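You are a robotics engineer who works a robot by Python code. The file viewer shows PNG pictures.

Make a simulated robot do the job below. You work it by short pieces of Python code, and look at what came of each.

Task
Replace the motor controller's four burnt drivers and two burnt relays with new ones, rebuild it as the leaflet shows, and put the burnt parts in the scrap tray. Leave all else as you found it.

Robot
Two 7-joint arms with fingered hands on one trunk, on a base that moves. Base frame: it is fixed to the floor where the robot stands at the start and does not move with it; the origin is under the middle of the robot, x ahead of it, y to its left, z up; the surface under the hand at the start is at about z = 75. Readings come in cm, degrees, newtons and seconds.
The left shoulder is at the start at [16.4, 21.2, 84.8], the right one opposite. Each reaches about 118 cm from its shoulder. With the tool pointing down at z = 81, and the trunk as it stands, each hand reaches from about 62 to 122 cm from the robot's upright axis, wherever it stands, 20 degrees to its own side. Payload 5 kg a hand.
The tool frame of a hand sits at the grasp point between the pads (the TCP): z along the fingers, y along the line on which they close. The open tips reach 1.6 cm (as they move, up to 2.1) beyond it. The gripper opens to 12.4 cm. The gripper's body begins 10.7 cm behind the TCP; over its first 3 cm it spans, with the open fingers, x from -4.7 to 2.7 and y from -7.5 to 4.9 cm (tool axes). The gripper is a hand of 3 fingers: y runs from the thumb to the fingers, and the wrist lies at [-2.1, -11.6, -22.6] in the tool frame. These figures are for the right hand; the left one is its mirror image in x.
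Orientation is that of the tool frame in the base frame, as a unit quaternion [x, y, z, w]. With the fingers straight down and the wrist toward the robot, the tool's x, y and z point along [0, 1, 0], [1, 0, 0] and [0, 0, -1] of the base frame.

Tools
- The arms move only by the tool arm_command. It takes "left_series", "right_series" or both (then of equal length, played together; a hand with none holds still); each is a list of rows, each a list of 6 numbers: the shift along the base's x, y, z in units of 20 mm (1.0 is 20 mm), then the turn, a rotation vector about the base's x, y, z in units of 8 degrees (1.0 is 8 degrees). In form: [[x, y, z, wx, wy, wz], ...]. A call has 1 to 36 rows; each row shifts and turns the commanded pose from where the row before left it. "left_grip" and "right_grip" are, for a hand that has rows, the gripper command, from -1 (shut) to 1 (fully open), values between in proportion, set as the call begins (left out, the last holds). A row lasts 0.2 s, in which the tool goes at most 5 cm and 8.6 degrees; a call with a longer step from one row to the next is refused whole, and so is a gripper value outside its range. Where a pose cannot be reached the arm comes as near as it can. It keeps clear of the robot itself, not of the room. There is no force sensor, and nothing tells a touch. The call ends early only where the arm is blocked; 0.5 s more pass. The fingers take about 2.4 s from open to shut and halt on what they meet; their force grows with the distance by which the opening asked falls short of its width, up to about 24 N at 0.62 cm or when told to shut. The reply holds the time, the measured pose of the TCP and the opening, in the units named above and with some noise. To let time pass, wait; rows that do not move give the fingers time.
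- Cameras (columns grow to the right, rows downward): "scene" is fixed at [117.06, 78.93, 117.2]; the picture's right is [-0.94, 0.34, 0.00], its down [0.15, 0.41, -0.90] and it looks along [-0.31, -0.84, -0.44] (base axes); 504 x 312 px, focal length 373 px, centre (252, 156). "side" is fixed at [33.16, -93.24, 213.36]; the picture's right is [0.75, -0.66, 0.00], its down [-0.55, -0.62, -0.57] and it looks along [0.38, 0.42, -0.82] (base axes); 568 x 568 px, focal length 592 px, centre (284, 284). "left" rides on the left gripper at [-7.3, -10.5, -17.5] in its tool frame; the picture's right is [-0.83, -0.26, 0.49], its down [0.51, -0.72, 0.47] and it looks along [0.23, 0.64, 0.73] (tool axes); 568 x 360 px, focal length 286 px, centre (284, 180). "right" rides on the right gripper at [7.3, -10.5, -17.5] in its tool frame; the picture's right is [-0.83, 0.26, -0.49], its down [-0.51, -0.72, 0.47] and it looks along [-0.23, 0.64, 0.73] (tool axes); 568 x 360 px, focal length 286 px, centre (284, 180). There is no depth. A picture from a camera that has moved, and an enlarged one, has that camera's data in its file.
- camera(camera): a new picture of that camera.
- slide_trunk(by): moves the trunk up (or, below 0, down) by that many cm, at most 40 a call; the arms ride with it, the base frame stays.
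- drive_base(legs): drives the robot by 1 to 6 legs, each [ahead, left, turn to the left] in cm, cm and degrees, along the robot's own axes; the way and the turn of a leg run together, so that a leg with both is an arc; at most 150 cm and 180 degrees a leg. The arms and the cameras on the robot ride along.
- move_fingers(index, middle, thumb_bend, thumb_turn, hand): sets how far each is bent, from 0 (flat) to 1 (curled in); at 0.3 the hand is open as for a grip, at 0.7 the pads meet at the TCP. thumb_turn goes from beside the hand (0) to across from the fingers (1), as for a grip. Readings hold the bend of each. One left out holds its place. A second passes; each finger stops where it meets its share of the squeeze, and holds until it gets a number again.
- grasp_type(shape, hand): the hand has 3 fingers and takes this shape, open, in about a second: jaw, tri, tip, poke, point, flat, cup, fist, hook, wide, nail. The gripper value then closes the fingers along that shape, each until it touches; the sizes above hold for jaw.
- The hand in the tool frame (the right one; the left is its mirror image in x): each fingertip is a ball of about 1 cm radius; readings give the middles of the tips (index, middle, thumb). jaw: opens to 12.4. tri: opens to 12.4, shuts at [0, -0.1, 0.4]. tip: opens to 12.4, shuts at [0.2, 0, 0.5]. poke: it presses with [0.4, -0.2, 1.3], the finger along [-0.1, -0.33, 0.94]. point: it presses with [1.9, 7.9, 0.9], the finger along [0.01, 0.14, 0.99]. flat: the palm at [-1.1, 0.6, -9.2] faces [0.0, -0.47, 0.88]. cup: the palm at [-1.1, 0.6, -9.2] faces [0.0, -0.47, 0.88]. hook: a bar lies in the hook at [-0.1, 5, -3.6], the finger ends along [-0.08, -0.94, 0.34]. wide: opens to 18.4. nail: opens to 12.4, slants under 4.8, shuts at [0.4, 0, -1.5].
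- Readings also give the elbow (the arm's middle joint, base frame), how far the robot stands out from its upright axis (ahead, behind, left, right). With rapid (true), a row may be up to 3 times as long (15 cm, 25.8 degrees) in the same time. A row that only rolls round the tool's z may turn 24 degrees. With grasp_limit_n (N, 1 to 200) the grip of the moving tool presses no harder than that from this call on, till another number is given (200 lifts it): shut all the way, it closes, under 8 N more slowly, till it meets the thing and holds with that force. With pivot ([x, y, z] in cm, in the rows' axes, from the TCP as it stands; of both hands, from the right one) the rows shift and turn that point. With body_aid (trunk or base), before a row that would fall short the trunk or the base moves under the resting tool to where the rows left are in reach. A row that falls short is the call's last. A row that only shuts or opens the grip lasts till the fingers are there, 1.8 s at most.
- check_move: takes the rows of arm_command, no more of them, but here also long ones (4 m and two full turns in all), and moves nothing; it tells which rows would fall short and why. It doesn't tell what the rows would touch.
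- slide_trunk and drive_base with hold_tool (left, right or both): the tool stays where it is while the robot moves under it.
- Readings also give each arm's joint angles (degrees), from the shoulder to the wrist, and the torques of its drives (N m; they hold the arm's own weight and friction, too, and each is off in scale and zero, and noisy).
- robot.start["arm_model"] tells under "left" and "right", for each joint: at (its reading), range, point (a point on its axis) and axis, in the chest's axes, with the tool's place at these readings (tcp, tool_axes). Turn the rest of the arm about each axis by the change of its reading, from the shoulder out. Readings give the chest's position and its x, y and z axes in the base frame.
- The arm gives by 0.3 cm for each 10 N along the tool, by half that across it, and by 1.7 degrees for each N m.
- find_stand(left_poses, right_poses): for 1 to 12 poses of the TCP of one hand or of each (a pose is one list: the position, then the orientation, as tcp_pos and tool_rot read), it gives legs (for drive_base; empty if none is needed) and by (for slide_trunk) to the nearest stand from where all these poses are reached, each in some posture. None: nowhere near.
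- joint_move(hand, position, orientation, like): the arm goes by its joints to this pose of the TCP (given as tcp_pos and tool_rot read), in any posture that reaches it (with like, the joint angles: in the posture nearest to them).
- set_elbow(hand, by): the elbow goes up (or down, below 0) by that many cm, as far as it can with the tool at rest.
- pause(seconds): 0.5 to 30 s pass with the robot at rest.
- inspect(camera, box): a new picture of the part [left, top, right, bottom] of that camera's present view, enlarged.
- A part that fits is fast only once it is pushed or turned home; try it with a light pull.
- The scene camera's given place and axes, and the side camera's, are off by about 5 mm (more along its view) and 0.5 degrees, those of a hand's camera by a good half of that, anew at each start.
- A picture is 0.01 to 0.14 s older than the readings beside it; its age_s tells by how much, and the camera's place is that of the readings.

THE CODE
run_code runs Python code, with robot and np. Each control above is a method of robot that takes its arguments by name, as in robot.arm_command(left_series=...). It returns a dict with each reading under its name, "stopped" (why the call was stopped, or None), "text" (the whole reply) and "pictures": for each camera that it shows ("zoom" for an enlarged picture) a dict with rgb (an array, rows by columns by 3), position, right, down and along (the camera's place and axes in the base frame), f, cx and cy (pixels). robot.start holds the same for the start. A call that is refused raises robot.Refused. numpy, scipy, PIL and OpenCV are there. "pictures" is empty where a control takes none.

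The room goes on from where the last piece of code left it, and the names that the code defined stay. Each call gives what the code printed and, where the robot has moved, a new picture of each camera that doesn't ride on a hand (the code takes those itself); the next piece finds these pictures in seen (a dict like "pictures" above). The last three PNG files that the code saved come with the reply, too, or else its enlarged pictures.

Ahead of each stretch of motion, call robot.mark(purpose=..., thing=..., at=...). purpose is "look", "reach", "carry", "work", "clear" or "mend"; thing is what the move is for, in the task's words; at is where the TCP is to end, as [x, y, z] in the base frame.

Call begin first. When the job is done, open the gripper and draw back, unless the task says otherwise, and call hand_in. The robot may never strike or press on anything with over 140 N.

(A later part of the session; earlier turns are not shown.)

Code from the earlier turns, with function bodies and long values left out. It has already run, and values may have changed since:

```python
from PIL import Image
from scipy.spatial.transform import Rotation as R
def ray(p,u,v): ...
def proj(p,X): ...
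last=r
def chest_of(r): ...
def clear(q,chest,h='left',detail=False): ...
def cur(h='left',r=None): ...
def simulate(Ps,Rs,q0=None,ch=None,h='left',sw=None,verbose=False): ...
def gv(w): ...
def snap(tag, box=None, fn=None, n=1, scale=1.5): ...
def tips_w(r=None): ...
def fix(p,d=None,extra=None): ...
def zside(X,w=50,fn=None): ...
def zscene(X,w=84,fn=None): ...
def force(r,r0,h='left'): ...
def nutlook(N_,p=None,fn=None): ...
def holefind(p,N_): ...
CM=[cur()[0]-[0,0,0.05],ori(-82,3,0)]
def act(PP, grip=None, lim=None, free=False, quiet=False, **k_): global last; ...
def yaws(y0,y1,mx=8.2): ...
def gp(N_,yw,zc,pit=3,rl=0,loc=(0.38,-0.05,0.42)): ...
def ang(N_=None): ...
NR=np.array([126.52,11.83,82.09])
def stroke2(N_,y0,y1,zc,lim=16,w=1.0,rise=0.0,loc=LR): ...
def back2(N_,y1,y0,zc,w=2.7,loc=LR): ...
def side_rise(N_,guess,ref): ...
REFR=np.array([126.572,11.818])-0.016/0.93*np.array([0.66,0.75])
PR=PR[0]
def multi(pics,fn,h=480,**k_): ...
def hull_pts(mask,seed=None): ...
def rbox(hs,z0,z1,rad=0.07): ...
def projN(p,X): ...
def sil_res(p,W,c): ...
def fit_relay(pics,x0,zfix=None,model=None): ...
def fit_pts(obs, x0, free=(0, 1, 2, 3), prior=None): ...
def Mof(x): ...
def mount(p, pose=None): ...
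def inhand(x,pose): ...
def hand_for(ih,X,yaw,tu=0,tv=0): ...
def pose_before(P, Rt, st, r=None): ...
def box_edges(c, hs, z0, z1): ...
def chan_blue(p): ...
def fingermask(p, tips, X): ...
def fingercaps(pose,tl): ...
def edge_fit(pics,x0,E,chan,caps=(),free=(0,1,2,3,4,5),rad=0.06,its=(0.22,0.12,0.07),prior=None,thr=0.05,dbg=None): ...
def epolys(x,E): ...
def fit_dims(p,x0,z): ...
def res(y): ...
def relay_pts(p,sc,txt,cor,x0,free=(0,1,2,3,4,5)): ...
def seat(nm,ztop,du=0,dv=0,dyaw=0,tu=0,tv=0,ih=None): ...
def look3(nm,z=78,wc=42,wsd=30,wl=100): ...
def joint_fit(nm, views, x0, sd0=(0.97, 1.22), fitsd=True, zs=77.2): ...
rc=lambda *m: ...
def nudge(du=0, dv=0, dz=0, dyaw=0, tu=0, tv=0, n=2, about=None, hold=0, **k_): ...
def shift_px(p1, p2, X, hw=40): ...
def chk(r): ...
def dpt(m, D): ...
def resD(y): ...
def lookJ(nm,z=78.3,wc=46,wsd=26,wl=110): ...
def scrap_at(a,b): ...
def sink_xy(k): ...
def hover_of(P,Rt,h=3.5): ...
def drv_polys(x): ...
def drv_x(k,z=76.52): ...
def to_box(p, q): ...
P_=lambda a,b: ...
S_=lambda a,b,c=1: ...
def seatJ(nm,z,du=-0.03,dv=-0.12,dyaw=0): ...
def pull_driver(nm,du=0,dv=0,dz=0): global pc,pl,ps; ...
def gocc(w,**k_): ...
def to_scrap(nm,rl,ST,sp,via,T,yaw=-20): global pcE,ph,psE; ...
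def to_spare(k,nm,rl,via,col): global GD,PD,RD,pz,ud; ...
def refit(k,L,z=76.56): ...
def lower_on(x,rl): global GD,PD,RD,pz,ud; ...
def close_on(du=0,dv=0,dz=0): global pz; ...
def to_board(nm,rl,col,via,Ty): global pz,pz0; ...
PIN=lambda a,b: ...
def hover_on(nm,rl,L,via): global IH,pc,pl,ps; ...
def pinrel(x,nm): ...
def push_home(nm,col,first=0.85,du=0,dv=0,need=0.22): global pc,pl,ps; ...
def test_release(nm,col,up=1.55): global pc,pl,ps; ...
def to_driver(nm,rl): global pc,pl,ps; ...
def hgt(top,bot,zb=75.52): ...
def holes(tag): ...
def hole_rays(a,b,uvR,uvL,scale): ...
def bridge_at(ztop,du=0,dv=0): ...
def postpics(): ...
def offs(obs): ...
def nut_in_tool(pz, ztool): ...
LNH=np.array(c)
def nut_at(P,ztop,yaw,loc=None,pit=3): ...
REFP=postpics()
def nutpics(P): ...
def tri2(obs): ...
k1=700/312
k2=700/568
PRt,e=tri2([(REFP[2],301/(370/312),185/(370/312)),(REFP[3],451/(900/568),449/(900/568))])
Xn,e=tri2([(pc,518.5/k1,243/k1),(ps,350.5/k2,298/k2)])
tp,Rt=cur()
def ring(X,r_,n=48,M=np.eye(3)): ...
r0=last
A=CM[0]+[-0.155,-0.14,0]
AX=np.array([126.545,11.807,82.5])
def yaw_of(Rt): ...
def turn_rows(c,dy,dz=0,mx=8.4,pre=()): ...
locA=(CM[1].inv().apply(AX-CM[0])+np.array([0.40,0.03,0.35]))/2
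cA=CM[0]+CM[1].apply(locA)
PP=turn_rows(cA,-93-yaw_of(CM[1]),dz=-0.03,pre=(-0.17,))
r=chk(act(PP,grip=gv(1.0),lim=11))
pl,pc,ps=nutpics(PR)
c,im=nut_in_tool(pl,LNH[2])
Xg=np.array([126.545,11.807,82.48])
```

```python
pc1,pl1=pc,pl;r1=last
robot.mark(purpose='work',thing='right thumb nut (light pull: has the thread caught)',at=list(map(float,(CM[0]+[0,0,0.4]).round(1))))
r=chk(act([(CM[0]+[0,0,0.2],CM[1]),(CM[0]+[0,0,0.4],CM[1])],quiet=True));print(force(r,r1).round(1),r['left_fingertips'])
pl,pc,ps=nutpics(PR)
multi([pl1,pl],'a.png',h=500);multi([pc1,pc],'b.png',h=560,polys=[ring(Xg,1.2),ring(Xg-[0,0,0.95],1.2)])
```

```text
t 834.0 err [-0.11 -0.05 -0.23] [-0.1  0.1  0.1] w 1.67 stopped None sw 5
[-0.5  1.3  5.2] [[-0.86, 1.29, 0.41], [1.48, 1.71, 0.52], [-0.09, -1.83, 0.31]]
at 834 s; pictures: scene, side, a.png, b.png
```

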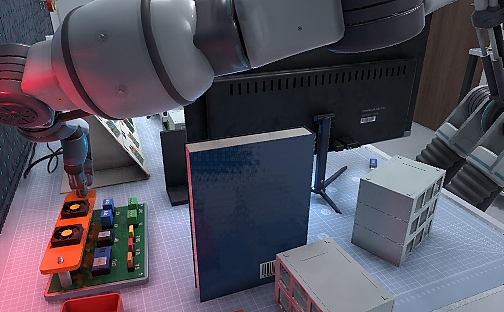

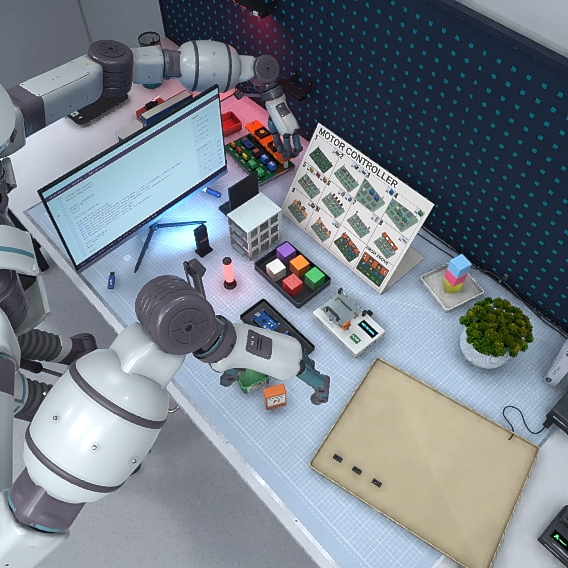

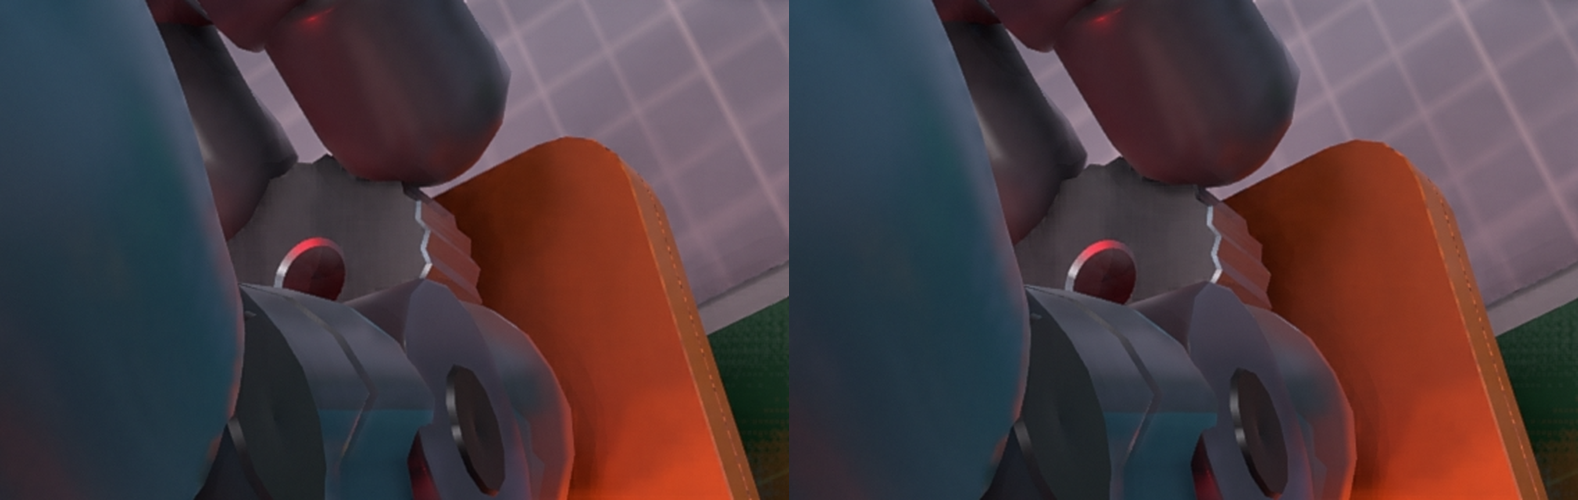

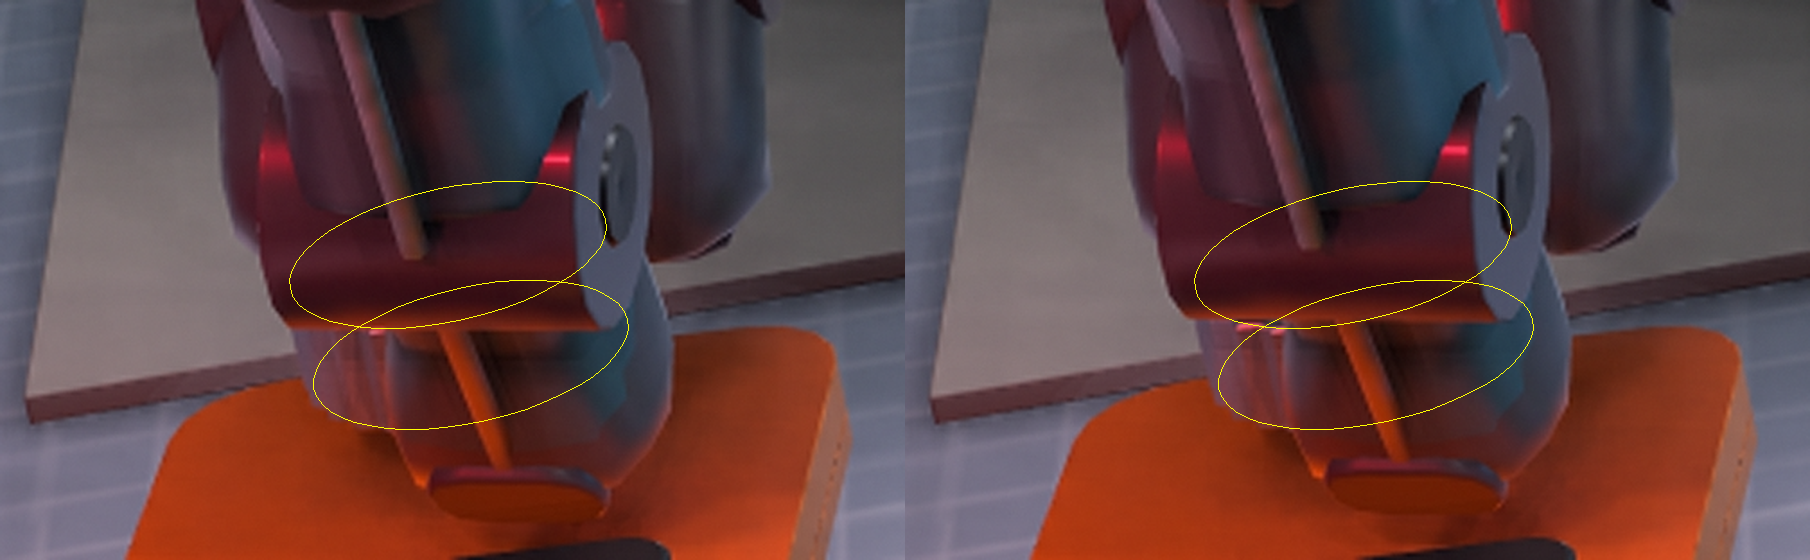

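```python
NRx=np.array([126.545,11.807,82.09]);LR2=(0.41,-0.03,0.42)
robot.mark(purpose='reach',thing='right thumb nut (next stroke)',at=[float(x) for x in gp(NRx,-24,82.35,loc=LR2)[0]])
r=chk(back2(NRx,-93,-24,82.38,loc=LR2));yw=-24;turnedR=69
print(clear(last['left_joint angles'],chest_of(last),'left',True)[0])
a,l,im=side_rise(NR,0.39,REFR);print('rise',a,'lat',l)
pl,pc,ps=nutpics(PR)
multi([pl],'a.png',h=500);multi([pc,ps],'b.png',h=700,polys=[ring(Xg,1.2),ring(Xg,0.385)])
```

```text
t 836.7 err [ 0.07 -0.07 -0.04] [-0.1  0.3  0.2] w 2.74 stopped None sw 22
(2.4, 'monitor', 'fore5')
rise 0.3872403307551134 lat 0.0002924308286368956
at 837 s; pictures: scene, side, a.png, b.png
```

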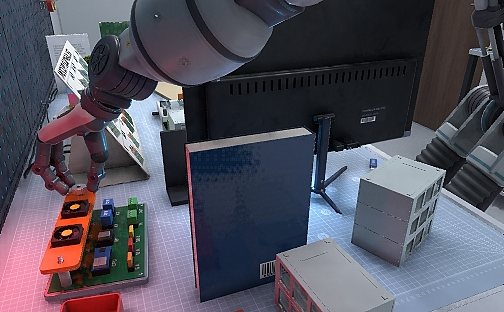

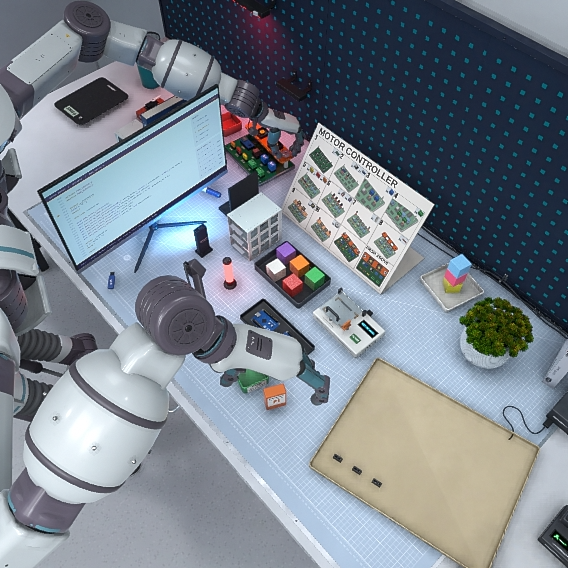

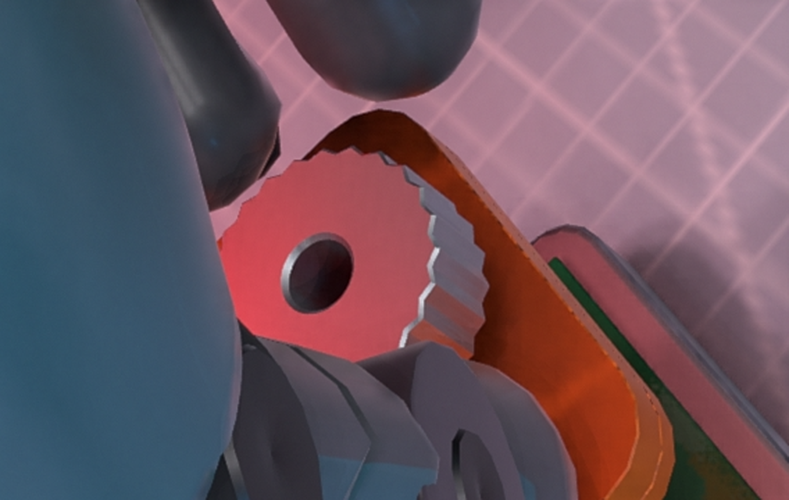

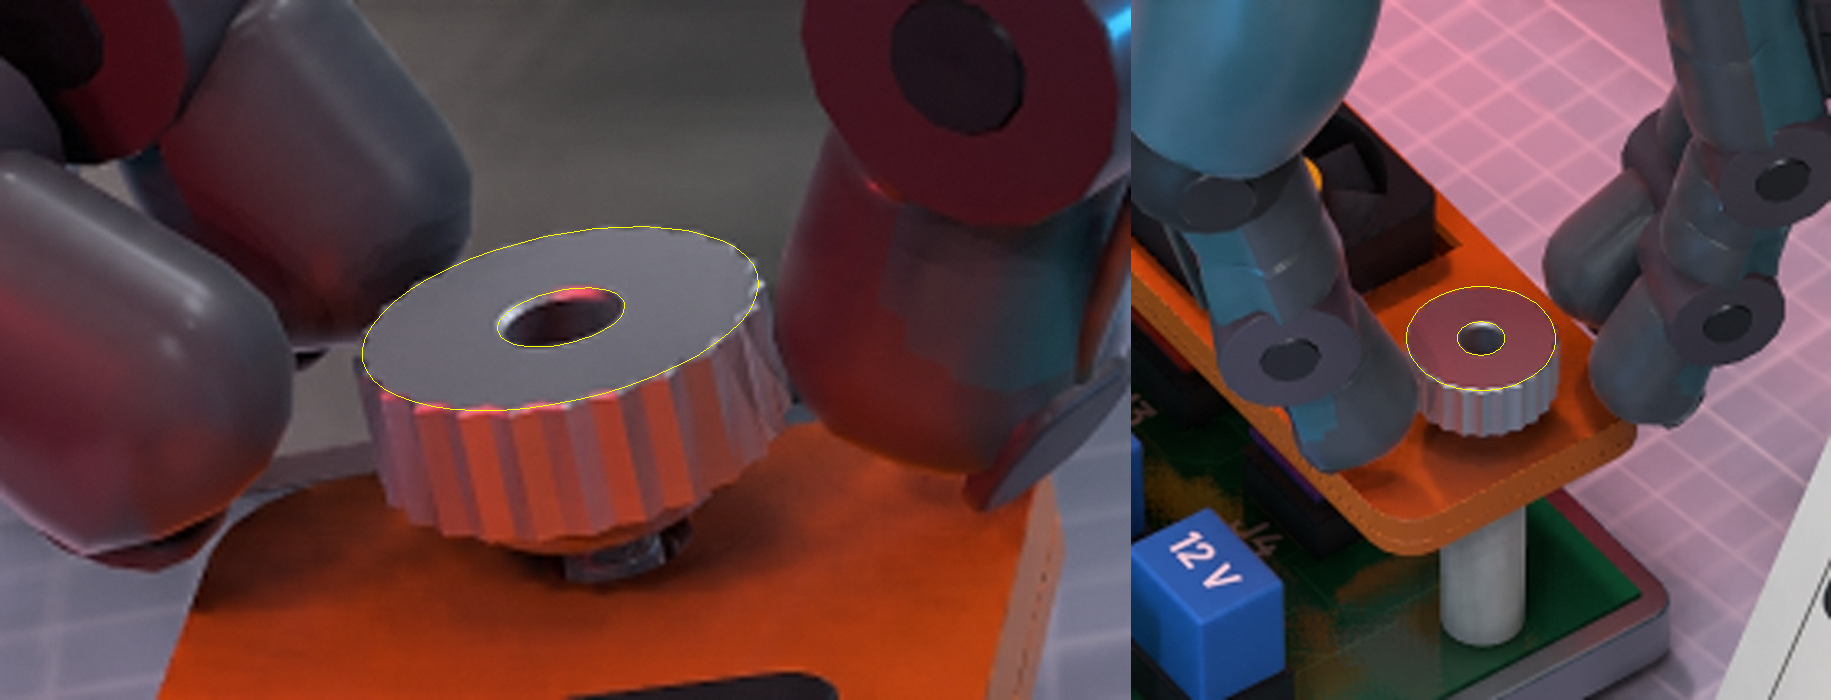

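```python
riseR=a;LRO=(0.41,0.05,0.42);LRC=(0.41,-0.03,0.42)
def screw_right(n,stop=0.035,lim=14):
    global yw,riseR,turnedR
    IM=[]
    for i in range(n):
        zc=max(82.22,82.09+riseR-0.2)
        robot.mark(purpose='work',thing='right thumb nut (screw on)',at=[float(x) for x in gp(NRx,-93,zc,loc=LRC)[0]])
        r=stroke2(NRx,-24,-93,zc,lim=lim,loc=LRC);yw=-93;turnedR+=69;tz=tips_w()[:,2].round(2);c1=clear(last['left_joint angles'],chest_of(last),'left',True)[0];tx=last['left_fingertips'][2][0]
        if r['stopped'] or c1[0]<1.5:print('near',c1);break
        robot.mark(purpose='reach',thing='right thumb nut (next stroke)',at=[float(x) for x in gp(NRx,-24,zc,loc=LRO)[0]])
        r=back2(NRx,-93,-24,zc+0.08,loc=LRO);yw=-24;c2=clear(last['left_joint angles'],chest_of(last),'left',True)[0]
        a,l,im=side_rise(NR,riseR,REFR);IM.append(im);d=a-riseR;riseR=a
        print('turned',turnedR,'rise %.3f (%+.3f) lateral %.3f'%(a,d,l),c1,c2,tz,'thumb x',tx)
        if r['stopped'] or abs(l)>0.06 or a<stop or not -0.045<d<0.005 or c2[0]<1.5:break
    if IM:Image.fromarray(np.hstack(IM[-3:])).save('c2.png')
screw_right(4,lim=13)
```

```text
t 839.4 err [0.   0.13 0.1 ] [-0.6 -0.1  0. ] w 1.89 stopped None sw 2
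   t 842.0 err [0.01 0.02 0.14] [ 0.   0.2 -0.1] w 2.79 stopped None sw 20
turned 138 rise 0.367 (-0.021) lateral -0.001 (2.7, 'lamp1', 'hand') (2.5, 'monitor', 'fore5') [82.5  82.48 82.4 ] thumb x -0.3
   t 844.6 err [-0.11  0.1   0.  ] [-0.8 -0.3 -0.2] w 1.5 stopped None sw 3
   t 847.2 err [-0.15  0.04  0.02] [-0.3  0.1  0.2] w 2.65 stopped None sw 20
turned 207 rise 0.351 (-0.015) lateral 0.004 (2.8, 'lamp1', 'hand') (2.5, 'monitor', 'fore5') [82.38 82.28 82.26] thumb x -0.22
   t 849.8 err [-0.19  0.02 -0.12] [-0.5 -0.4 -0.3] w 1.6 stopped None sw 1
   t 852.3 err [ 0.1  -0.02  0.09] [ 0.3 -0.  -0.3] w 2.94 stopped None sw 17
turned 276 rise 0.331 (-0.021) lateral -0.001 (2.9, 'lamp1', 'hand') (2.4, 'monitor', 'fore5') [82.18 82.23 82.13] thumb x -0.13
   t 855.1 err [-0.23  0.25  0.01] [-0.2 -0.2  0. ] w 1.95 stopped None sw 2
   t 857.9 err [-0.08 -0.03  0.  ] [-0.   0.   0.2] w 2.58 stopped None sw 17
turned 345 rise 0.323 (-0.008) lateral 0.001 (2.7, 'lamp1', 'hand') (2.3, 'monitor', 'fore5') [82.43 82.41 82.26] thumb x -0.1
at 858 s; pictures: scene, side, c2.png
```

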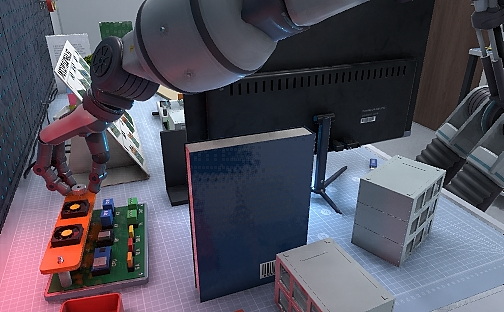

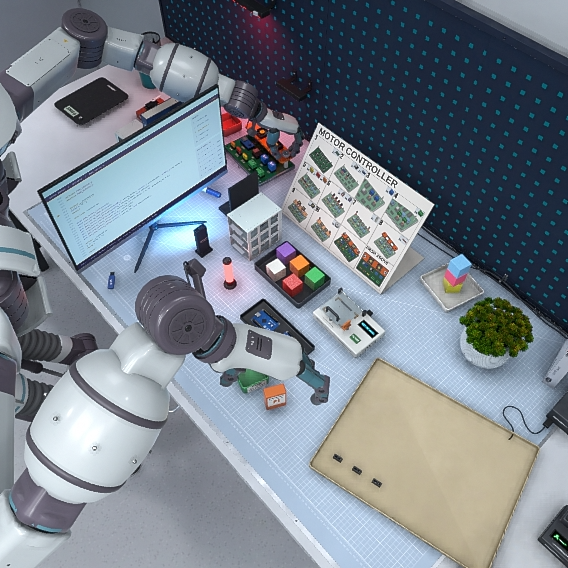

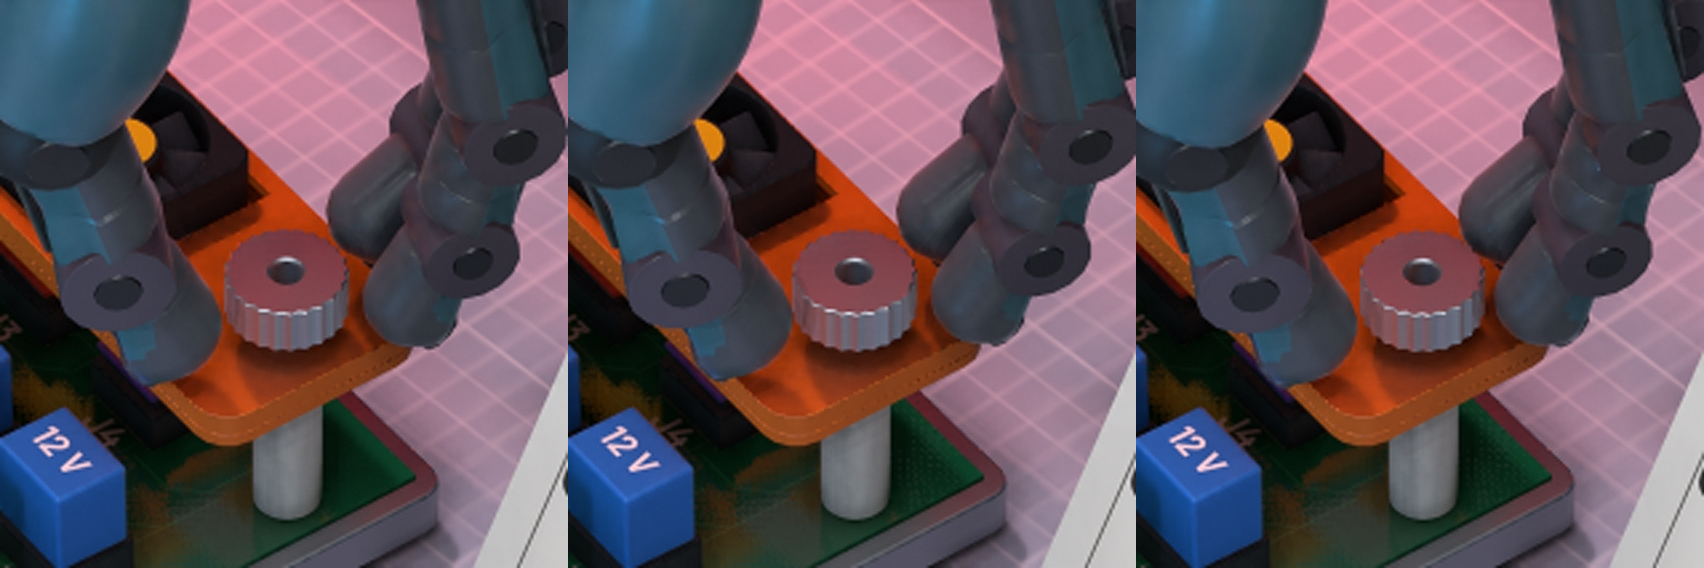

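```python
LRC=(0.37,-0.04,0.42);LRO=(0.37,0.03,0.42)
screw_right(7,lim=15)
```

```text
t 860.5 err [-0.11  0.14 -0.02] [-0.4  0.1  0.1] w 1.68 stopped None sw 1
   t 863.2 err [-0.13  0.06  0.09] [ 0.1 -0.2 -0.2] w 2.64 stopped None sw 17
turned 414 rise 0.302 (-0.021) lateral -0.001 (2.7, 'lamp1', 'hand') (2.5, 'monitor', 'fore5') [82.35 82.24 82.14] thumb x -0.23
   t 865.9 err [-0.09  0.15  0.04] [-0.6 -0.3  0.1] w 1.65 stopped None sw 2
   t 868.6 err [ 0.02 -0.12 -0.05] [-0.1  0.1  0.2] w 2.81 stopped None sw 17
turned 483 rise 0.277 (-0.026) lateral -0.001 (2.8, 'lamp1', 'hand') (2.4, 'monitor', 'fore5') [82.28 82.46 82.25] thumb x -0.09
   t 871.2 err [-0.13  0.11  0.01] [-0.4 -0.2 -0.2] w 1.69 stopped None sw 1
   t 873.9 err [-0.09 -0.13 -0.06] [ 0.1 -0.2 -0.1] w 2.7 stopped None sw 18
turned 552 rise 0.266 (-0.010) lateral 0.003 (2.7, 'lamp1', 'hand') (2.4, 'monitor', 'fore5') [82.3  82.19 82.34] thumb x -0.26
   t 876.4 err [ 0.06  0.28 -0.02] [-0.2 -0.2  0.1] w 1.64 stopped None sw 2
   t 878.9 err [0.05 0.1  0.13] [ 0.1  0.1 -0. ] w 2.67 stopped None sw 18
turned 621 rise 0.251 (-0.016) lateral -0.002 (2.7, 'lamp1', 'hand') (2.5, 'monitor', 'fore5') [82.27 82.22 82.26] thumb x -0.13
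   t 881.6 err [-0.07  0.22 -0.08] [-0.3  0.2 -0.2] w 1.62 stopped None sw 1
   t 884.2 err [0.01 0.08 0.03] [ 0.1 -0.   0.1] w 2.58 stopped None sw 18
turned 690 rise 0.238 (-0.013) lateral -0.004 (2.7, 'lamp1', 'hand') (2.4, 'monitor', 'fore5') [82.24 82.13 82.16] thumb x -0.16
   t 886.8 err [-0.09  0.12 -0.09] [-0.4 -0.1  0.1] w 1.4 stopped None sw 3
   t 889.3 err [-0.09 -0.01 -0.01] [ 0.1 -0.   0.1] w 2.79 stopped None sw 18
turned 759 rise 0.214 (-0.023) lateral -0.004 (2.8, 'lamp1', 'hand') (2.4, 'monitor', 'fore5') [82.24 82.04 82.14] thumb x -0.04
   t 892.0 err [ 0.01  0.13 -0.19] [-0.4  0.2  0. ] w 1.58 stopped None sw 2
   t 894.9 err [ 0.01  0.13 -0.08] [-0.   0.   0.1] w 2.84 stopped None sw 18
turned 828 rise 0.199 (-0.016) lateral -0.002 (2.6, 'lamp1', 'hand') (2.4, 'monitor', 'fore5') [82.15 82.11 82.  ] thumb x -0.25
at 895 s; pictures: scene, side, c2.png
```

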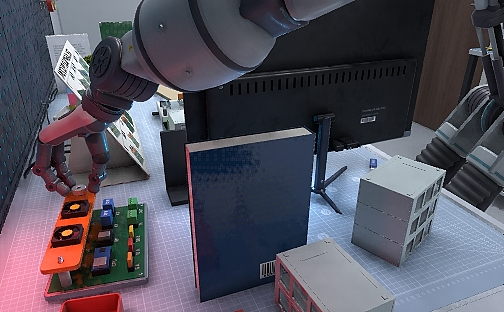

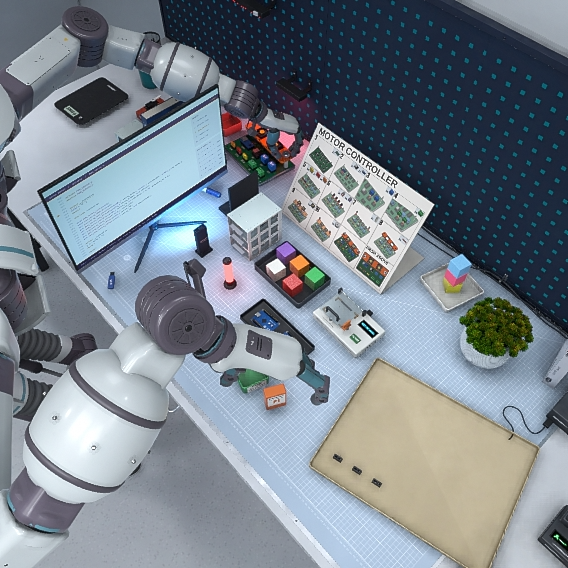

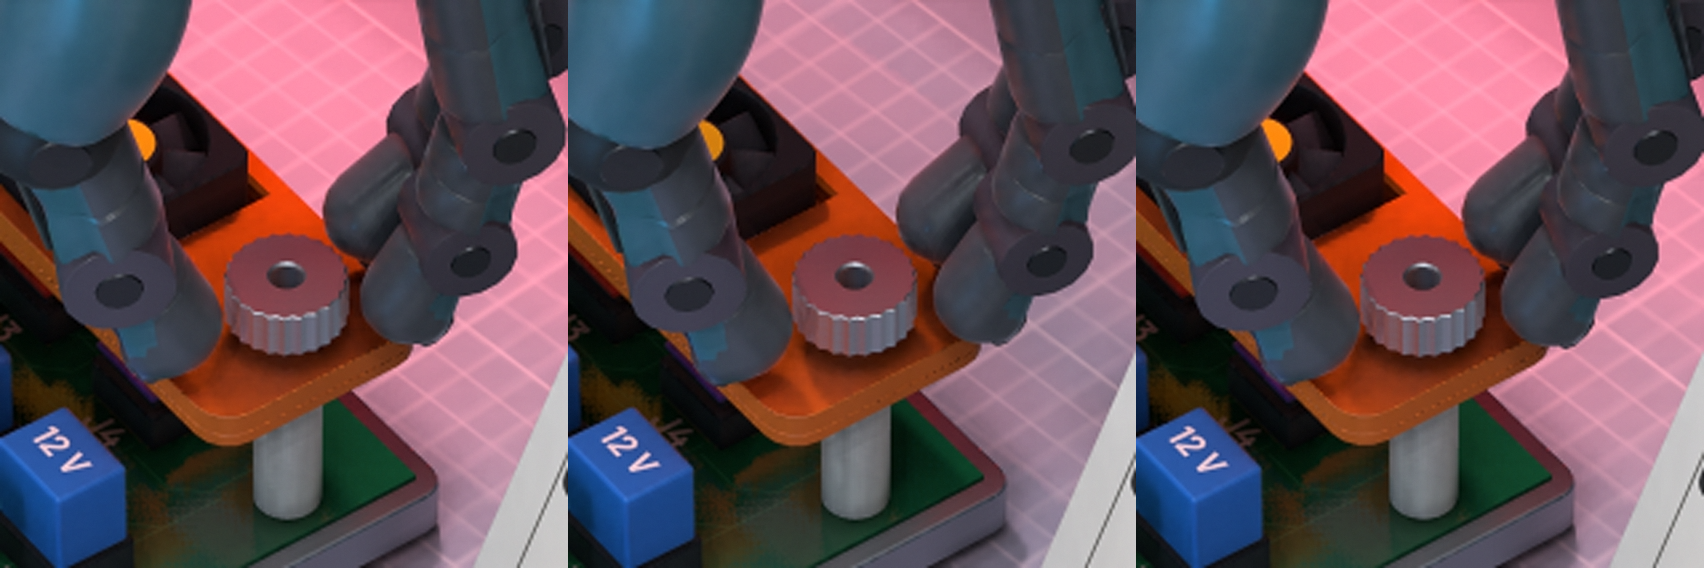

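```python
a1=robot.inspect(camera='side',box=[220,0,340,120])['pictures']['zoom'];a2=robot.camera(camera='side')['pictures']['side']
s0=robot.start['pictures']['side']['rgb']
up=lambda im,b,n=700:np.array(Image.fromarray(np.asarray(im)).crop(b).resize((n,n),Image.LANCZOS))
Image.fromarray(np.hstack([up(s0,(150,0,350,200)),up(a2['rgb'],(150,0,350,200))])).save('a.png')
Image.fromarray(a1['rgb']).resize((900,900),Image.LANCZOS).save('b.png')
p=snap('full',fn='l.png',scale=2)
```

```text
at 895 s; pictures: a.png, b.png, l.png
```

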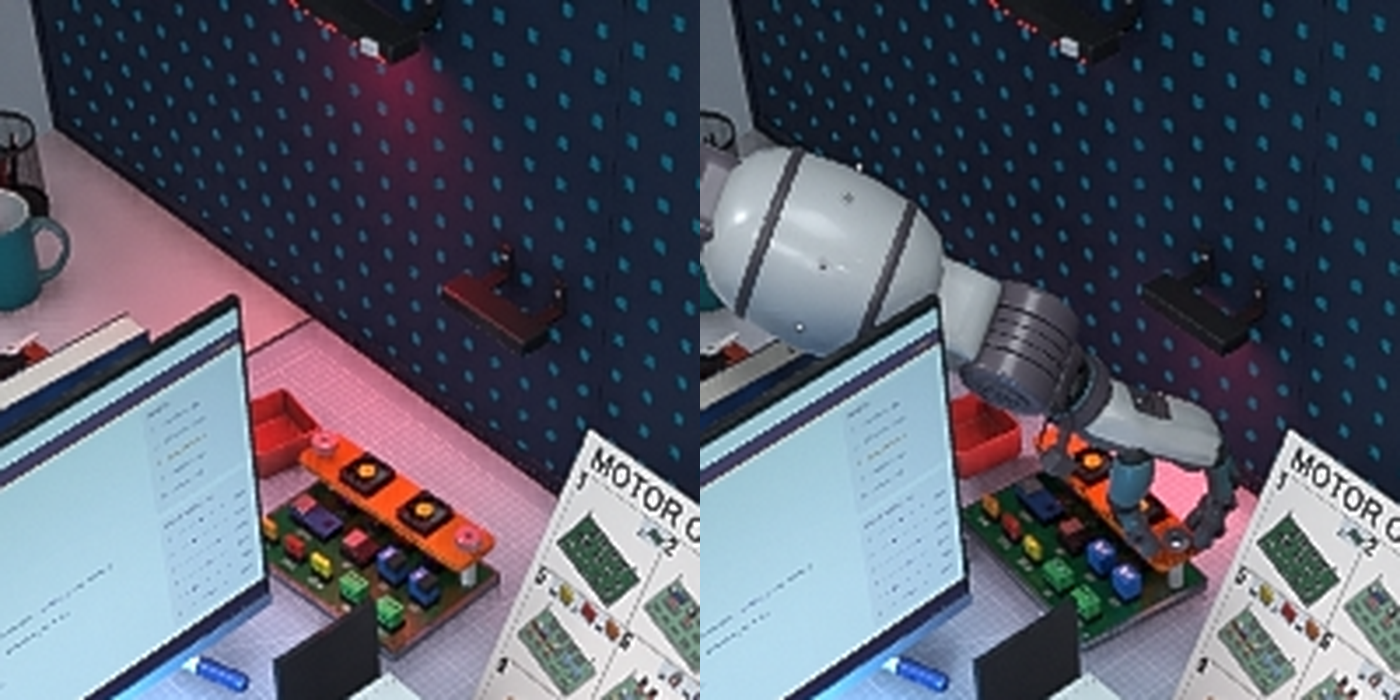

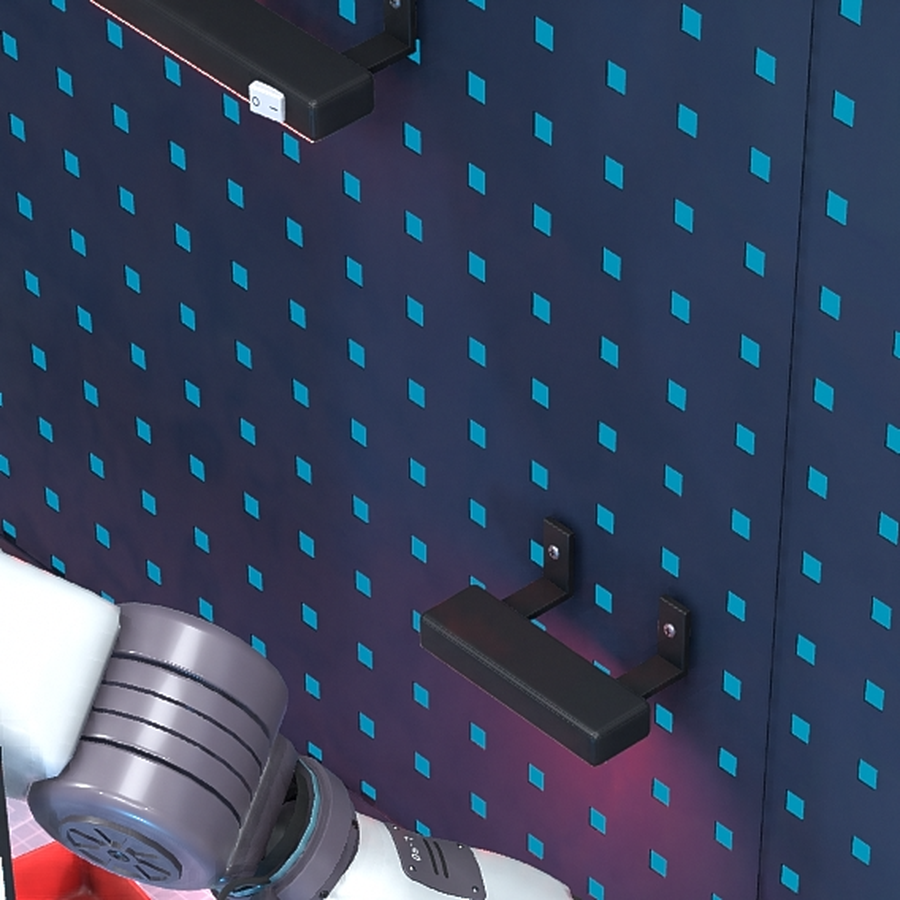

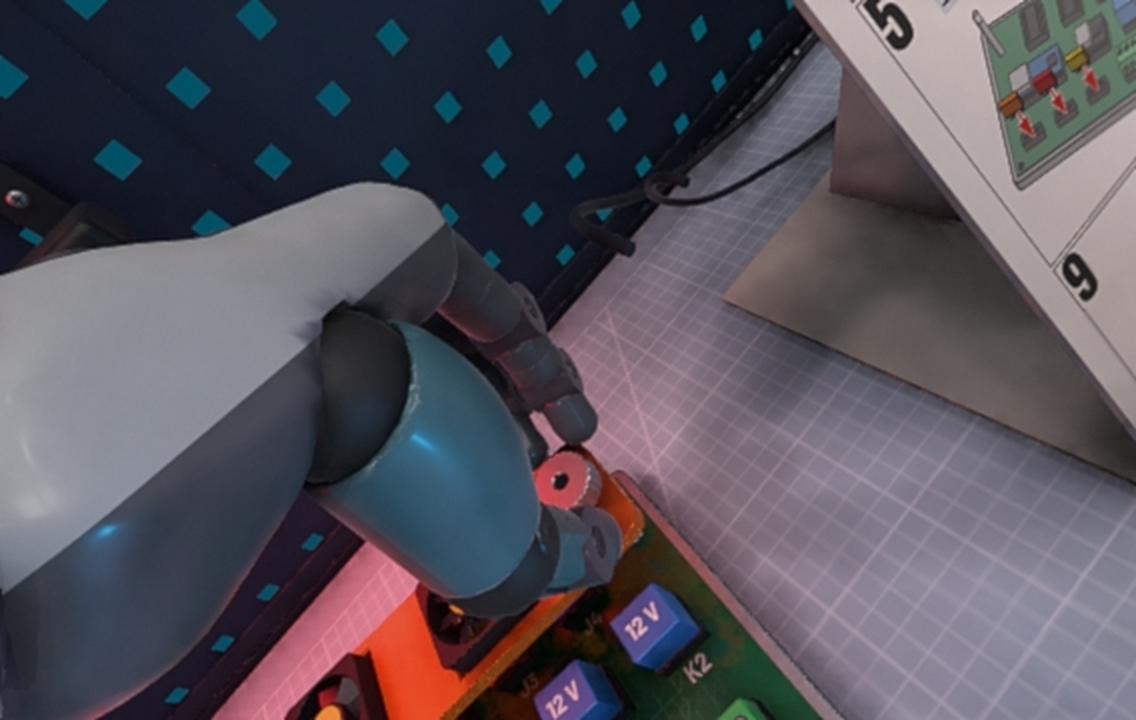

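```python
LAMP_REF=a1
screw_right(7,lim=15,stop=0.06)
```

```text
t 897.5 err [-0.1   0.06 -0.13] [-0.3 -0.5 -0.1] w 1.72 stopped None sw 3
   t 900.1 err [ 0.06 -0.04  0.  ] [-0.2  0.1 -0.1] w 2.61 stopped None sw 19
turned 897 rise 0.185 (-0.013) lateral -0.004 (2.6, 'lamp1', 'hand') (2.7, 'monitor', 'fore5') [82.25 82.11 82.02] thumb x -0.22
   t 902.9 err [-0.05  0.12 -0.03] [-0.2 -0.1 -0.2] w 1.69 stopped None sw 2
   t 905.6 err [-0.01 -0.07  0.18] [-0.4 -0.1  0.1] w 2.76 stopped None sw 19
turned 966 rise 0.170 (-0.016) lateral -0.002 (2.6, 'lamp1', 'hand') (2.5, 'monitor', 'fore5') [82.3  82.24 82.24] thumb x -0.21
   t 908.3 err [ 0.05  0.3  -0.14] [-0.2  0.   0. ] w 1.79 stopped None sw 3
   t 911.0 err [-0.12  0.03 -0.09] [ 0.2 -0.1  0.2] w 2.82 stopped None sw 20
turned 1035 rise 0.147 (-0.023) lateral 0.002 (2.6, 'lamp1', 'hand') (2.6, 'monitor', 'fore5') [82.2  82.23 82.06] thumb x -0.14
   t 913.7 err [0.07 0.08 0.04] [-0.3 -0.3 -0.1] w 1.52 stopped None sw 3
   t 916.3 err [ 0.11  0.09 -0.1 ] [-0.1  0.1  0.1] w 2.66 stopped None sw 20
turned 1104 rise 0.134 (-0.013) lateral 0.001 (2.7, 'lamp1', 'hand') (2.5, 'monitor', 'fore5') [82.27 82.31 82.3 ] thumb x -0.21
   t 918.9 err [-0.11  0.07  0.08] [-0.4 -0.2 -0.2] w 1.44 stopped None sw 1
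   t 921.4 err [ 0.   -0.08  0.18] [ 0.  -0.1 -0.2] w 2.64 stopped None sw 17
turned 1173 rise 0.116 (-0.018) lateral -0.004 (2.6, 'lamp1', 'hand') (2.3, 'monitor', 'fore5') [82.35 82.26 82.2 ] thumb x -0.26
   t 924.0 err [ 0.01  0.09 -0.03] [-0.3 -0.5  0. ] w 1.7 stopped None sw 2
   t 926.6 err [ 0.08 -0.   -0.02] [-0.1 -0.  -0.1] w 2.67 stopped None sw 18
turned 1242 rise 0.105 (-0.011) lateral -0.002 (2.7, 'lamp1', 'hand') (2.5, 'monitor', 'fore5') [82.27 82.34 82.19] thumb x -0.09
   t 929.1 err [-0.06  0.23 -0.08] [-0.1 -0.5  0.1] w 1.6 stopped None sw 3
   t 931.7 err [-0.1  -0.   -0.18] [ 0.2 -0.1  0.1] w 2.87 stopped None sw 17
turned 1311 rise 0.084 (-0.021) lateral -0.001 (2.9, 'lamp1', 'hand') (2.3, 'monitor', 'fore5') [82.26 82.16 82.12] thumb x -0.13
at 932 s; pictures: scene, side, c2.png
```

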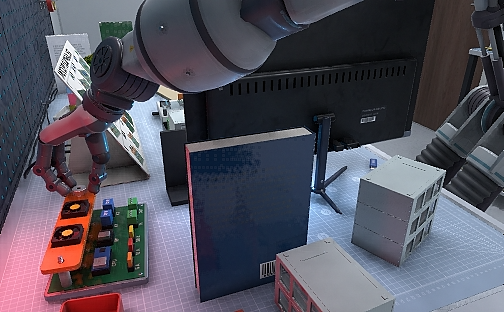

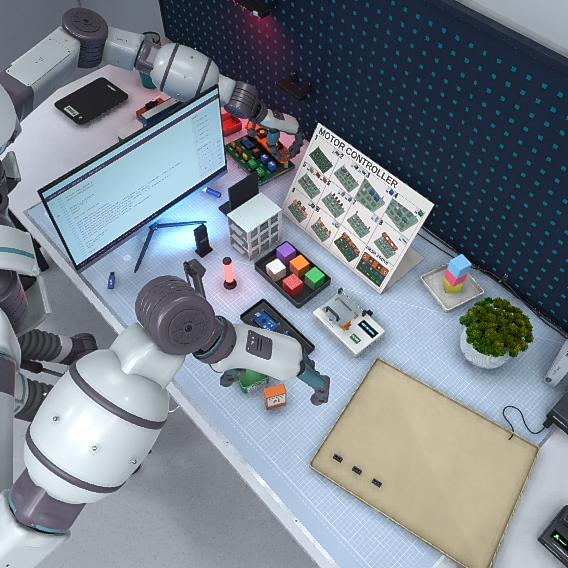

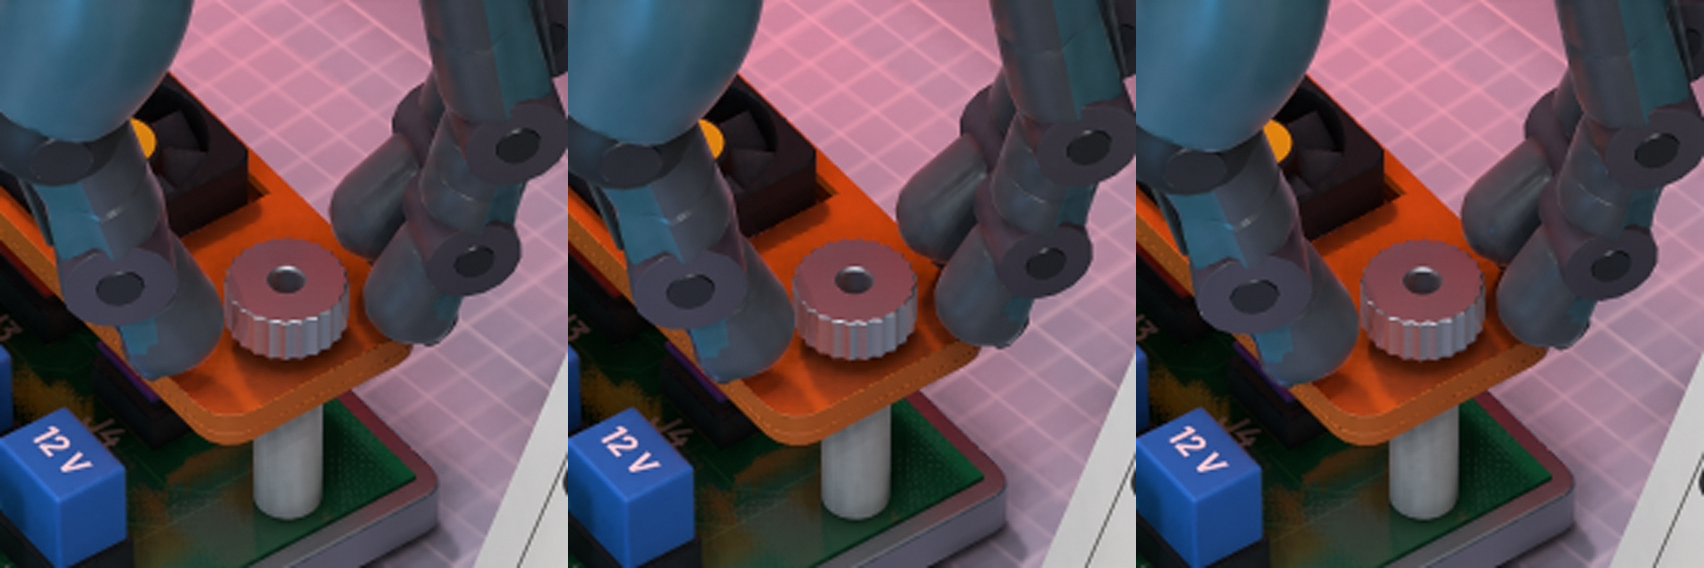

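```python
screw_right(3,lim=16,stop=0.04)
pl,im,ph=nutlook(NRx+[0,0,riseR],fn='n.png')
```

```text
t 934.2 err [-0.04  0.17  0.07] [-0.2 -0.2 -0.1] w 1.67 stopped None sw 2
   t 936.8 err [ 0.07 -0.08  0.01] [-0.   0.  -0.2] w 2.74 stopped None sw 18
turned 1380 rise 0.061 (-0.023) lateral -0.004 (2.6, 'lamp1', 'hand') (2.5, 'monitor', 'fore5') [82.41 82.32 82.3 ] thumb x -0.06
   t 939.4 err [-0.13  0.23  0.15] [-0.3 -0.1  0. ] w 1.64 stopped None sw 2
   t 942.1 err [0.07 0.06 0.11] [-0.1  0.1  0.1] w 2.93 stopped None sw 18
turned 1449 rise 0.050 (-0.011) lateral -0.002 (2.6, 'lamp1', 'hand') (2.6, 'monitor', 'fore5') [82.46 82.48 82.34] thumb x -0.08
   t 944.8 err [-0.06  0.14 -0.02] [-0.2 -0.1 -0.1] w 1.69 stopped None sw 2
   t 947.5 err [ 0.05 -0.01  0.04] [-0.1  0.1 -0.1] w 2.91 stopped None sw 18
turned 1518 rise 0.037 (-0.013) lateral -0.004 (2.5, 'lamp1', 'hand') (2.7, 'monitor', 'fore5') [82.33 82.32 82.23] thumb x -0.27
hole offset (x,y) [-0.092 -0.031] tooth phase 0.75 contrast 0.48
at 947 s; pictures: scene, side, c2.png, n.png
```

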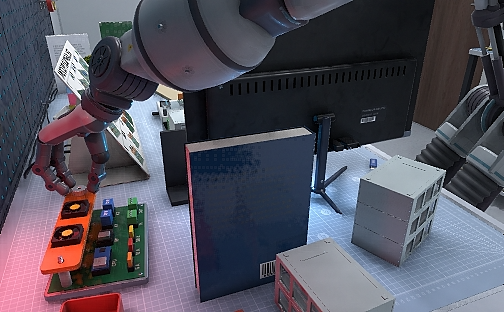

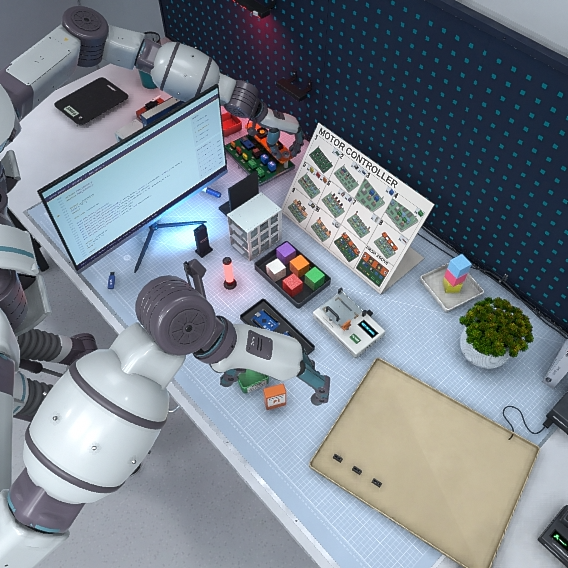

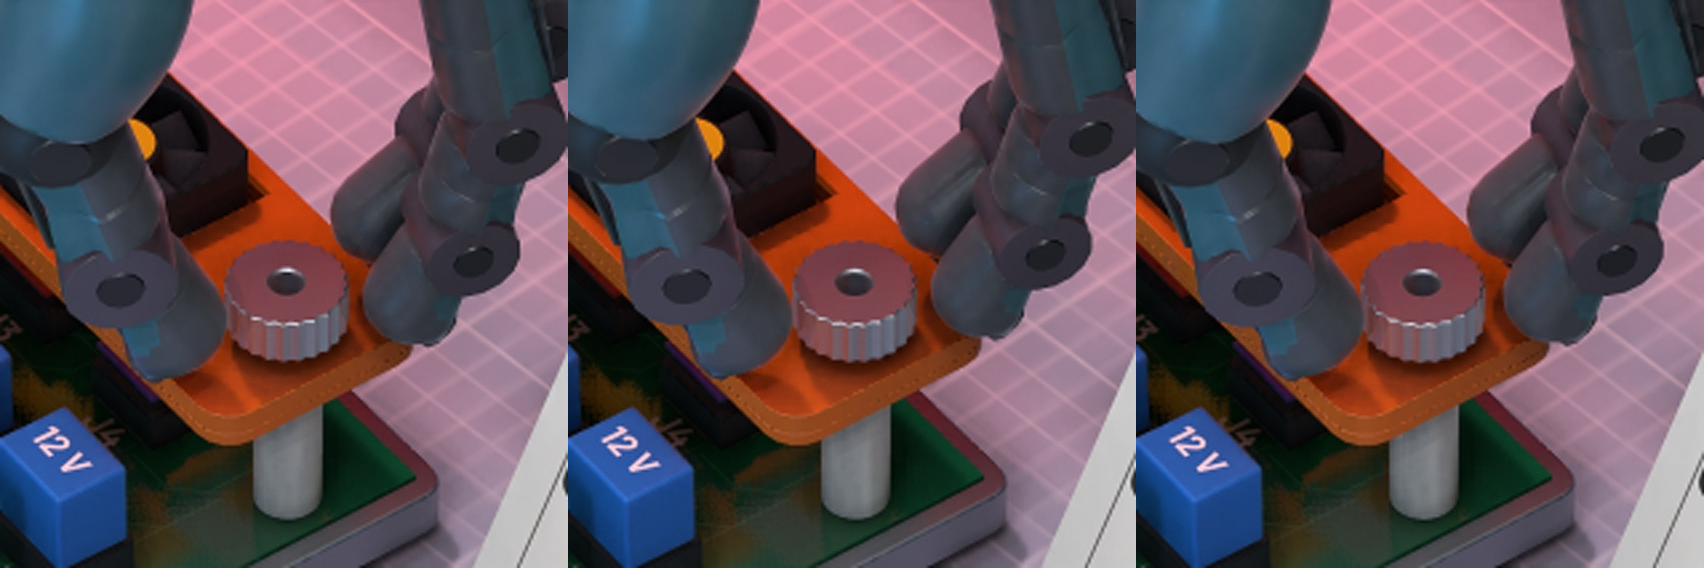

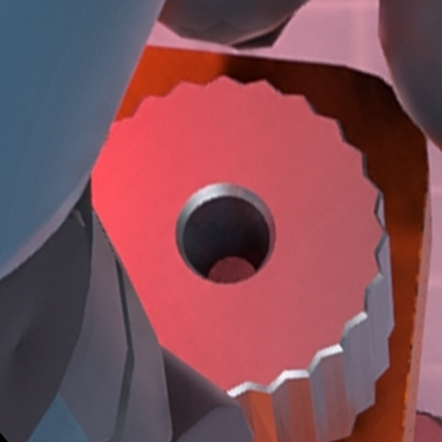

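```python
def fine(N_,cam='scene',n=4,w=30):
    out=[]
    for i in range(n):
        z=zscene(N_,w=w+2*i) if cam=='scene' else zside(N_,w=16+i)
        p_=fix(z);c,_=holefind(p_,N_);O=np.array(p_['position']);d=c-O;u=d[:2]/np.linalg.norm(d[:2]);e=c[:2]-N_[:2]
        out.append([(e@u)*(-d[2]/np.linalg.norm(d[:2])),e@np.array([-u[1],u[0]])])
    out=np.array(out);return out.mean(0),out.std(0)
def state_nut(N_):
    a,sa=fine(N_,'scene');b,sb=fine(N_,'side',3);pl,im,ph=nutlook(N_)
    print('   scene rise %.4f (sd %.4f) lat %.3f | side rise %.4f (sd %.4f) lat %.3f | phase %.2f'%(a[0],sa[0],a[1],b[0],sb[0],b[1],ph));return a[0],b[0],ph,im
S0=state_nut(NRx)
def one_right(zc,lim,w=1.0,loc=None,y1=-93):
    global yw,turnedR
    loc=loc or LRC;r0=last
    robot.mark(purpose='work',thing='right thumb nut (tighten)',at=[float(x) for x in gp(NRx,y1,zc,loc=loc)[0]])
    r=chk(stroke2(NRx,-24,y1,zc,lim=lim,w=w,loc=loc));yw=y1;turnedR+=-24-y1;ang(NRx);print('   tips',r['left_fingertips'],'tq7',r['left_joint torques'][4:])
    pl,im1,ph1=nutlook(NRx)
    robot.mark(purpose='reach',thing='right thumb nut (next stroke)',at=[float(x) for x in gp(NRx,-24,zc,loc=LRO)[0]])
    return im1
im1=one_right(82.12,16)
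r=chk(back2(NRx,-93,-24,82.25,loc=LRO));yw=-24
S1=state_nut(NRx)
Image.fromarray(np.hstack([S0[3],im1,S1[3]])).save('n.png')
```

```text
hole offset (x,y) [-0.062 -0.027] tooth phase 0.5 contrast 0.48
   scene rise 0.0502 (sd 0.0038) lat 0.021 | side rise 0.0490 (sd 0.0013) lat -0.020 | phase 0.50
   t 950.1 err [-0.09  0.33 -0.02] [-0.6 -0.2  0.1] w 1.77 stopped None sw 1
  bend [0.68, 0.65, 0.64, 1.0] ang [-142.  -56.  106.] rad [1.85 1.83 2.15] z [82.16 82.08 82.07] nut in tool [0.48 0.28] thumb x -0.22
   tips [[-0.93, 1.49, 0.45], [1.58, 1.74, 0.55], [-0.22, -1.75, 0.34]] tq7 [1.39, 0.58, 0.06]
hole offset (x,y) [-0.05   0.065] tooth phase 11.75 contrast 0.29
   t 952.7 err [-0.03 -0.02  0.02] [-0.2  0.1  0.1] w 2.86 stopped None sw 19
hole offset (x,y) [-0.     0.027] tooth phase 12.0 contrast 0.46
   scene rise 0.0381 (sd 0.0023) lat 0.021 | side rise 0.0346 (sd 0.0000) lat -0.019 | phase 12.00
at 953 s; pictures: scene, side, n.png
```

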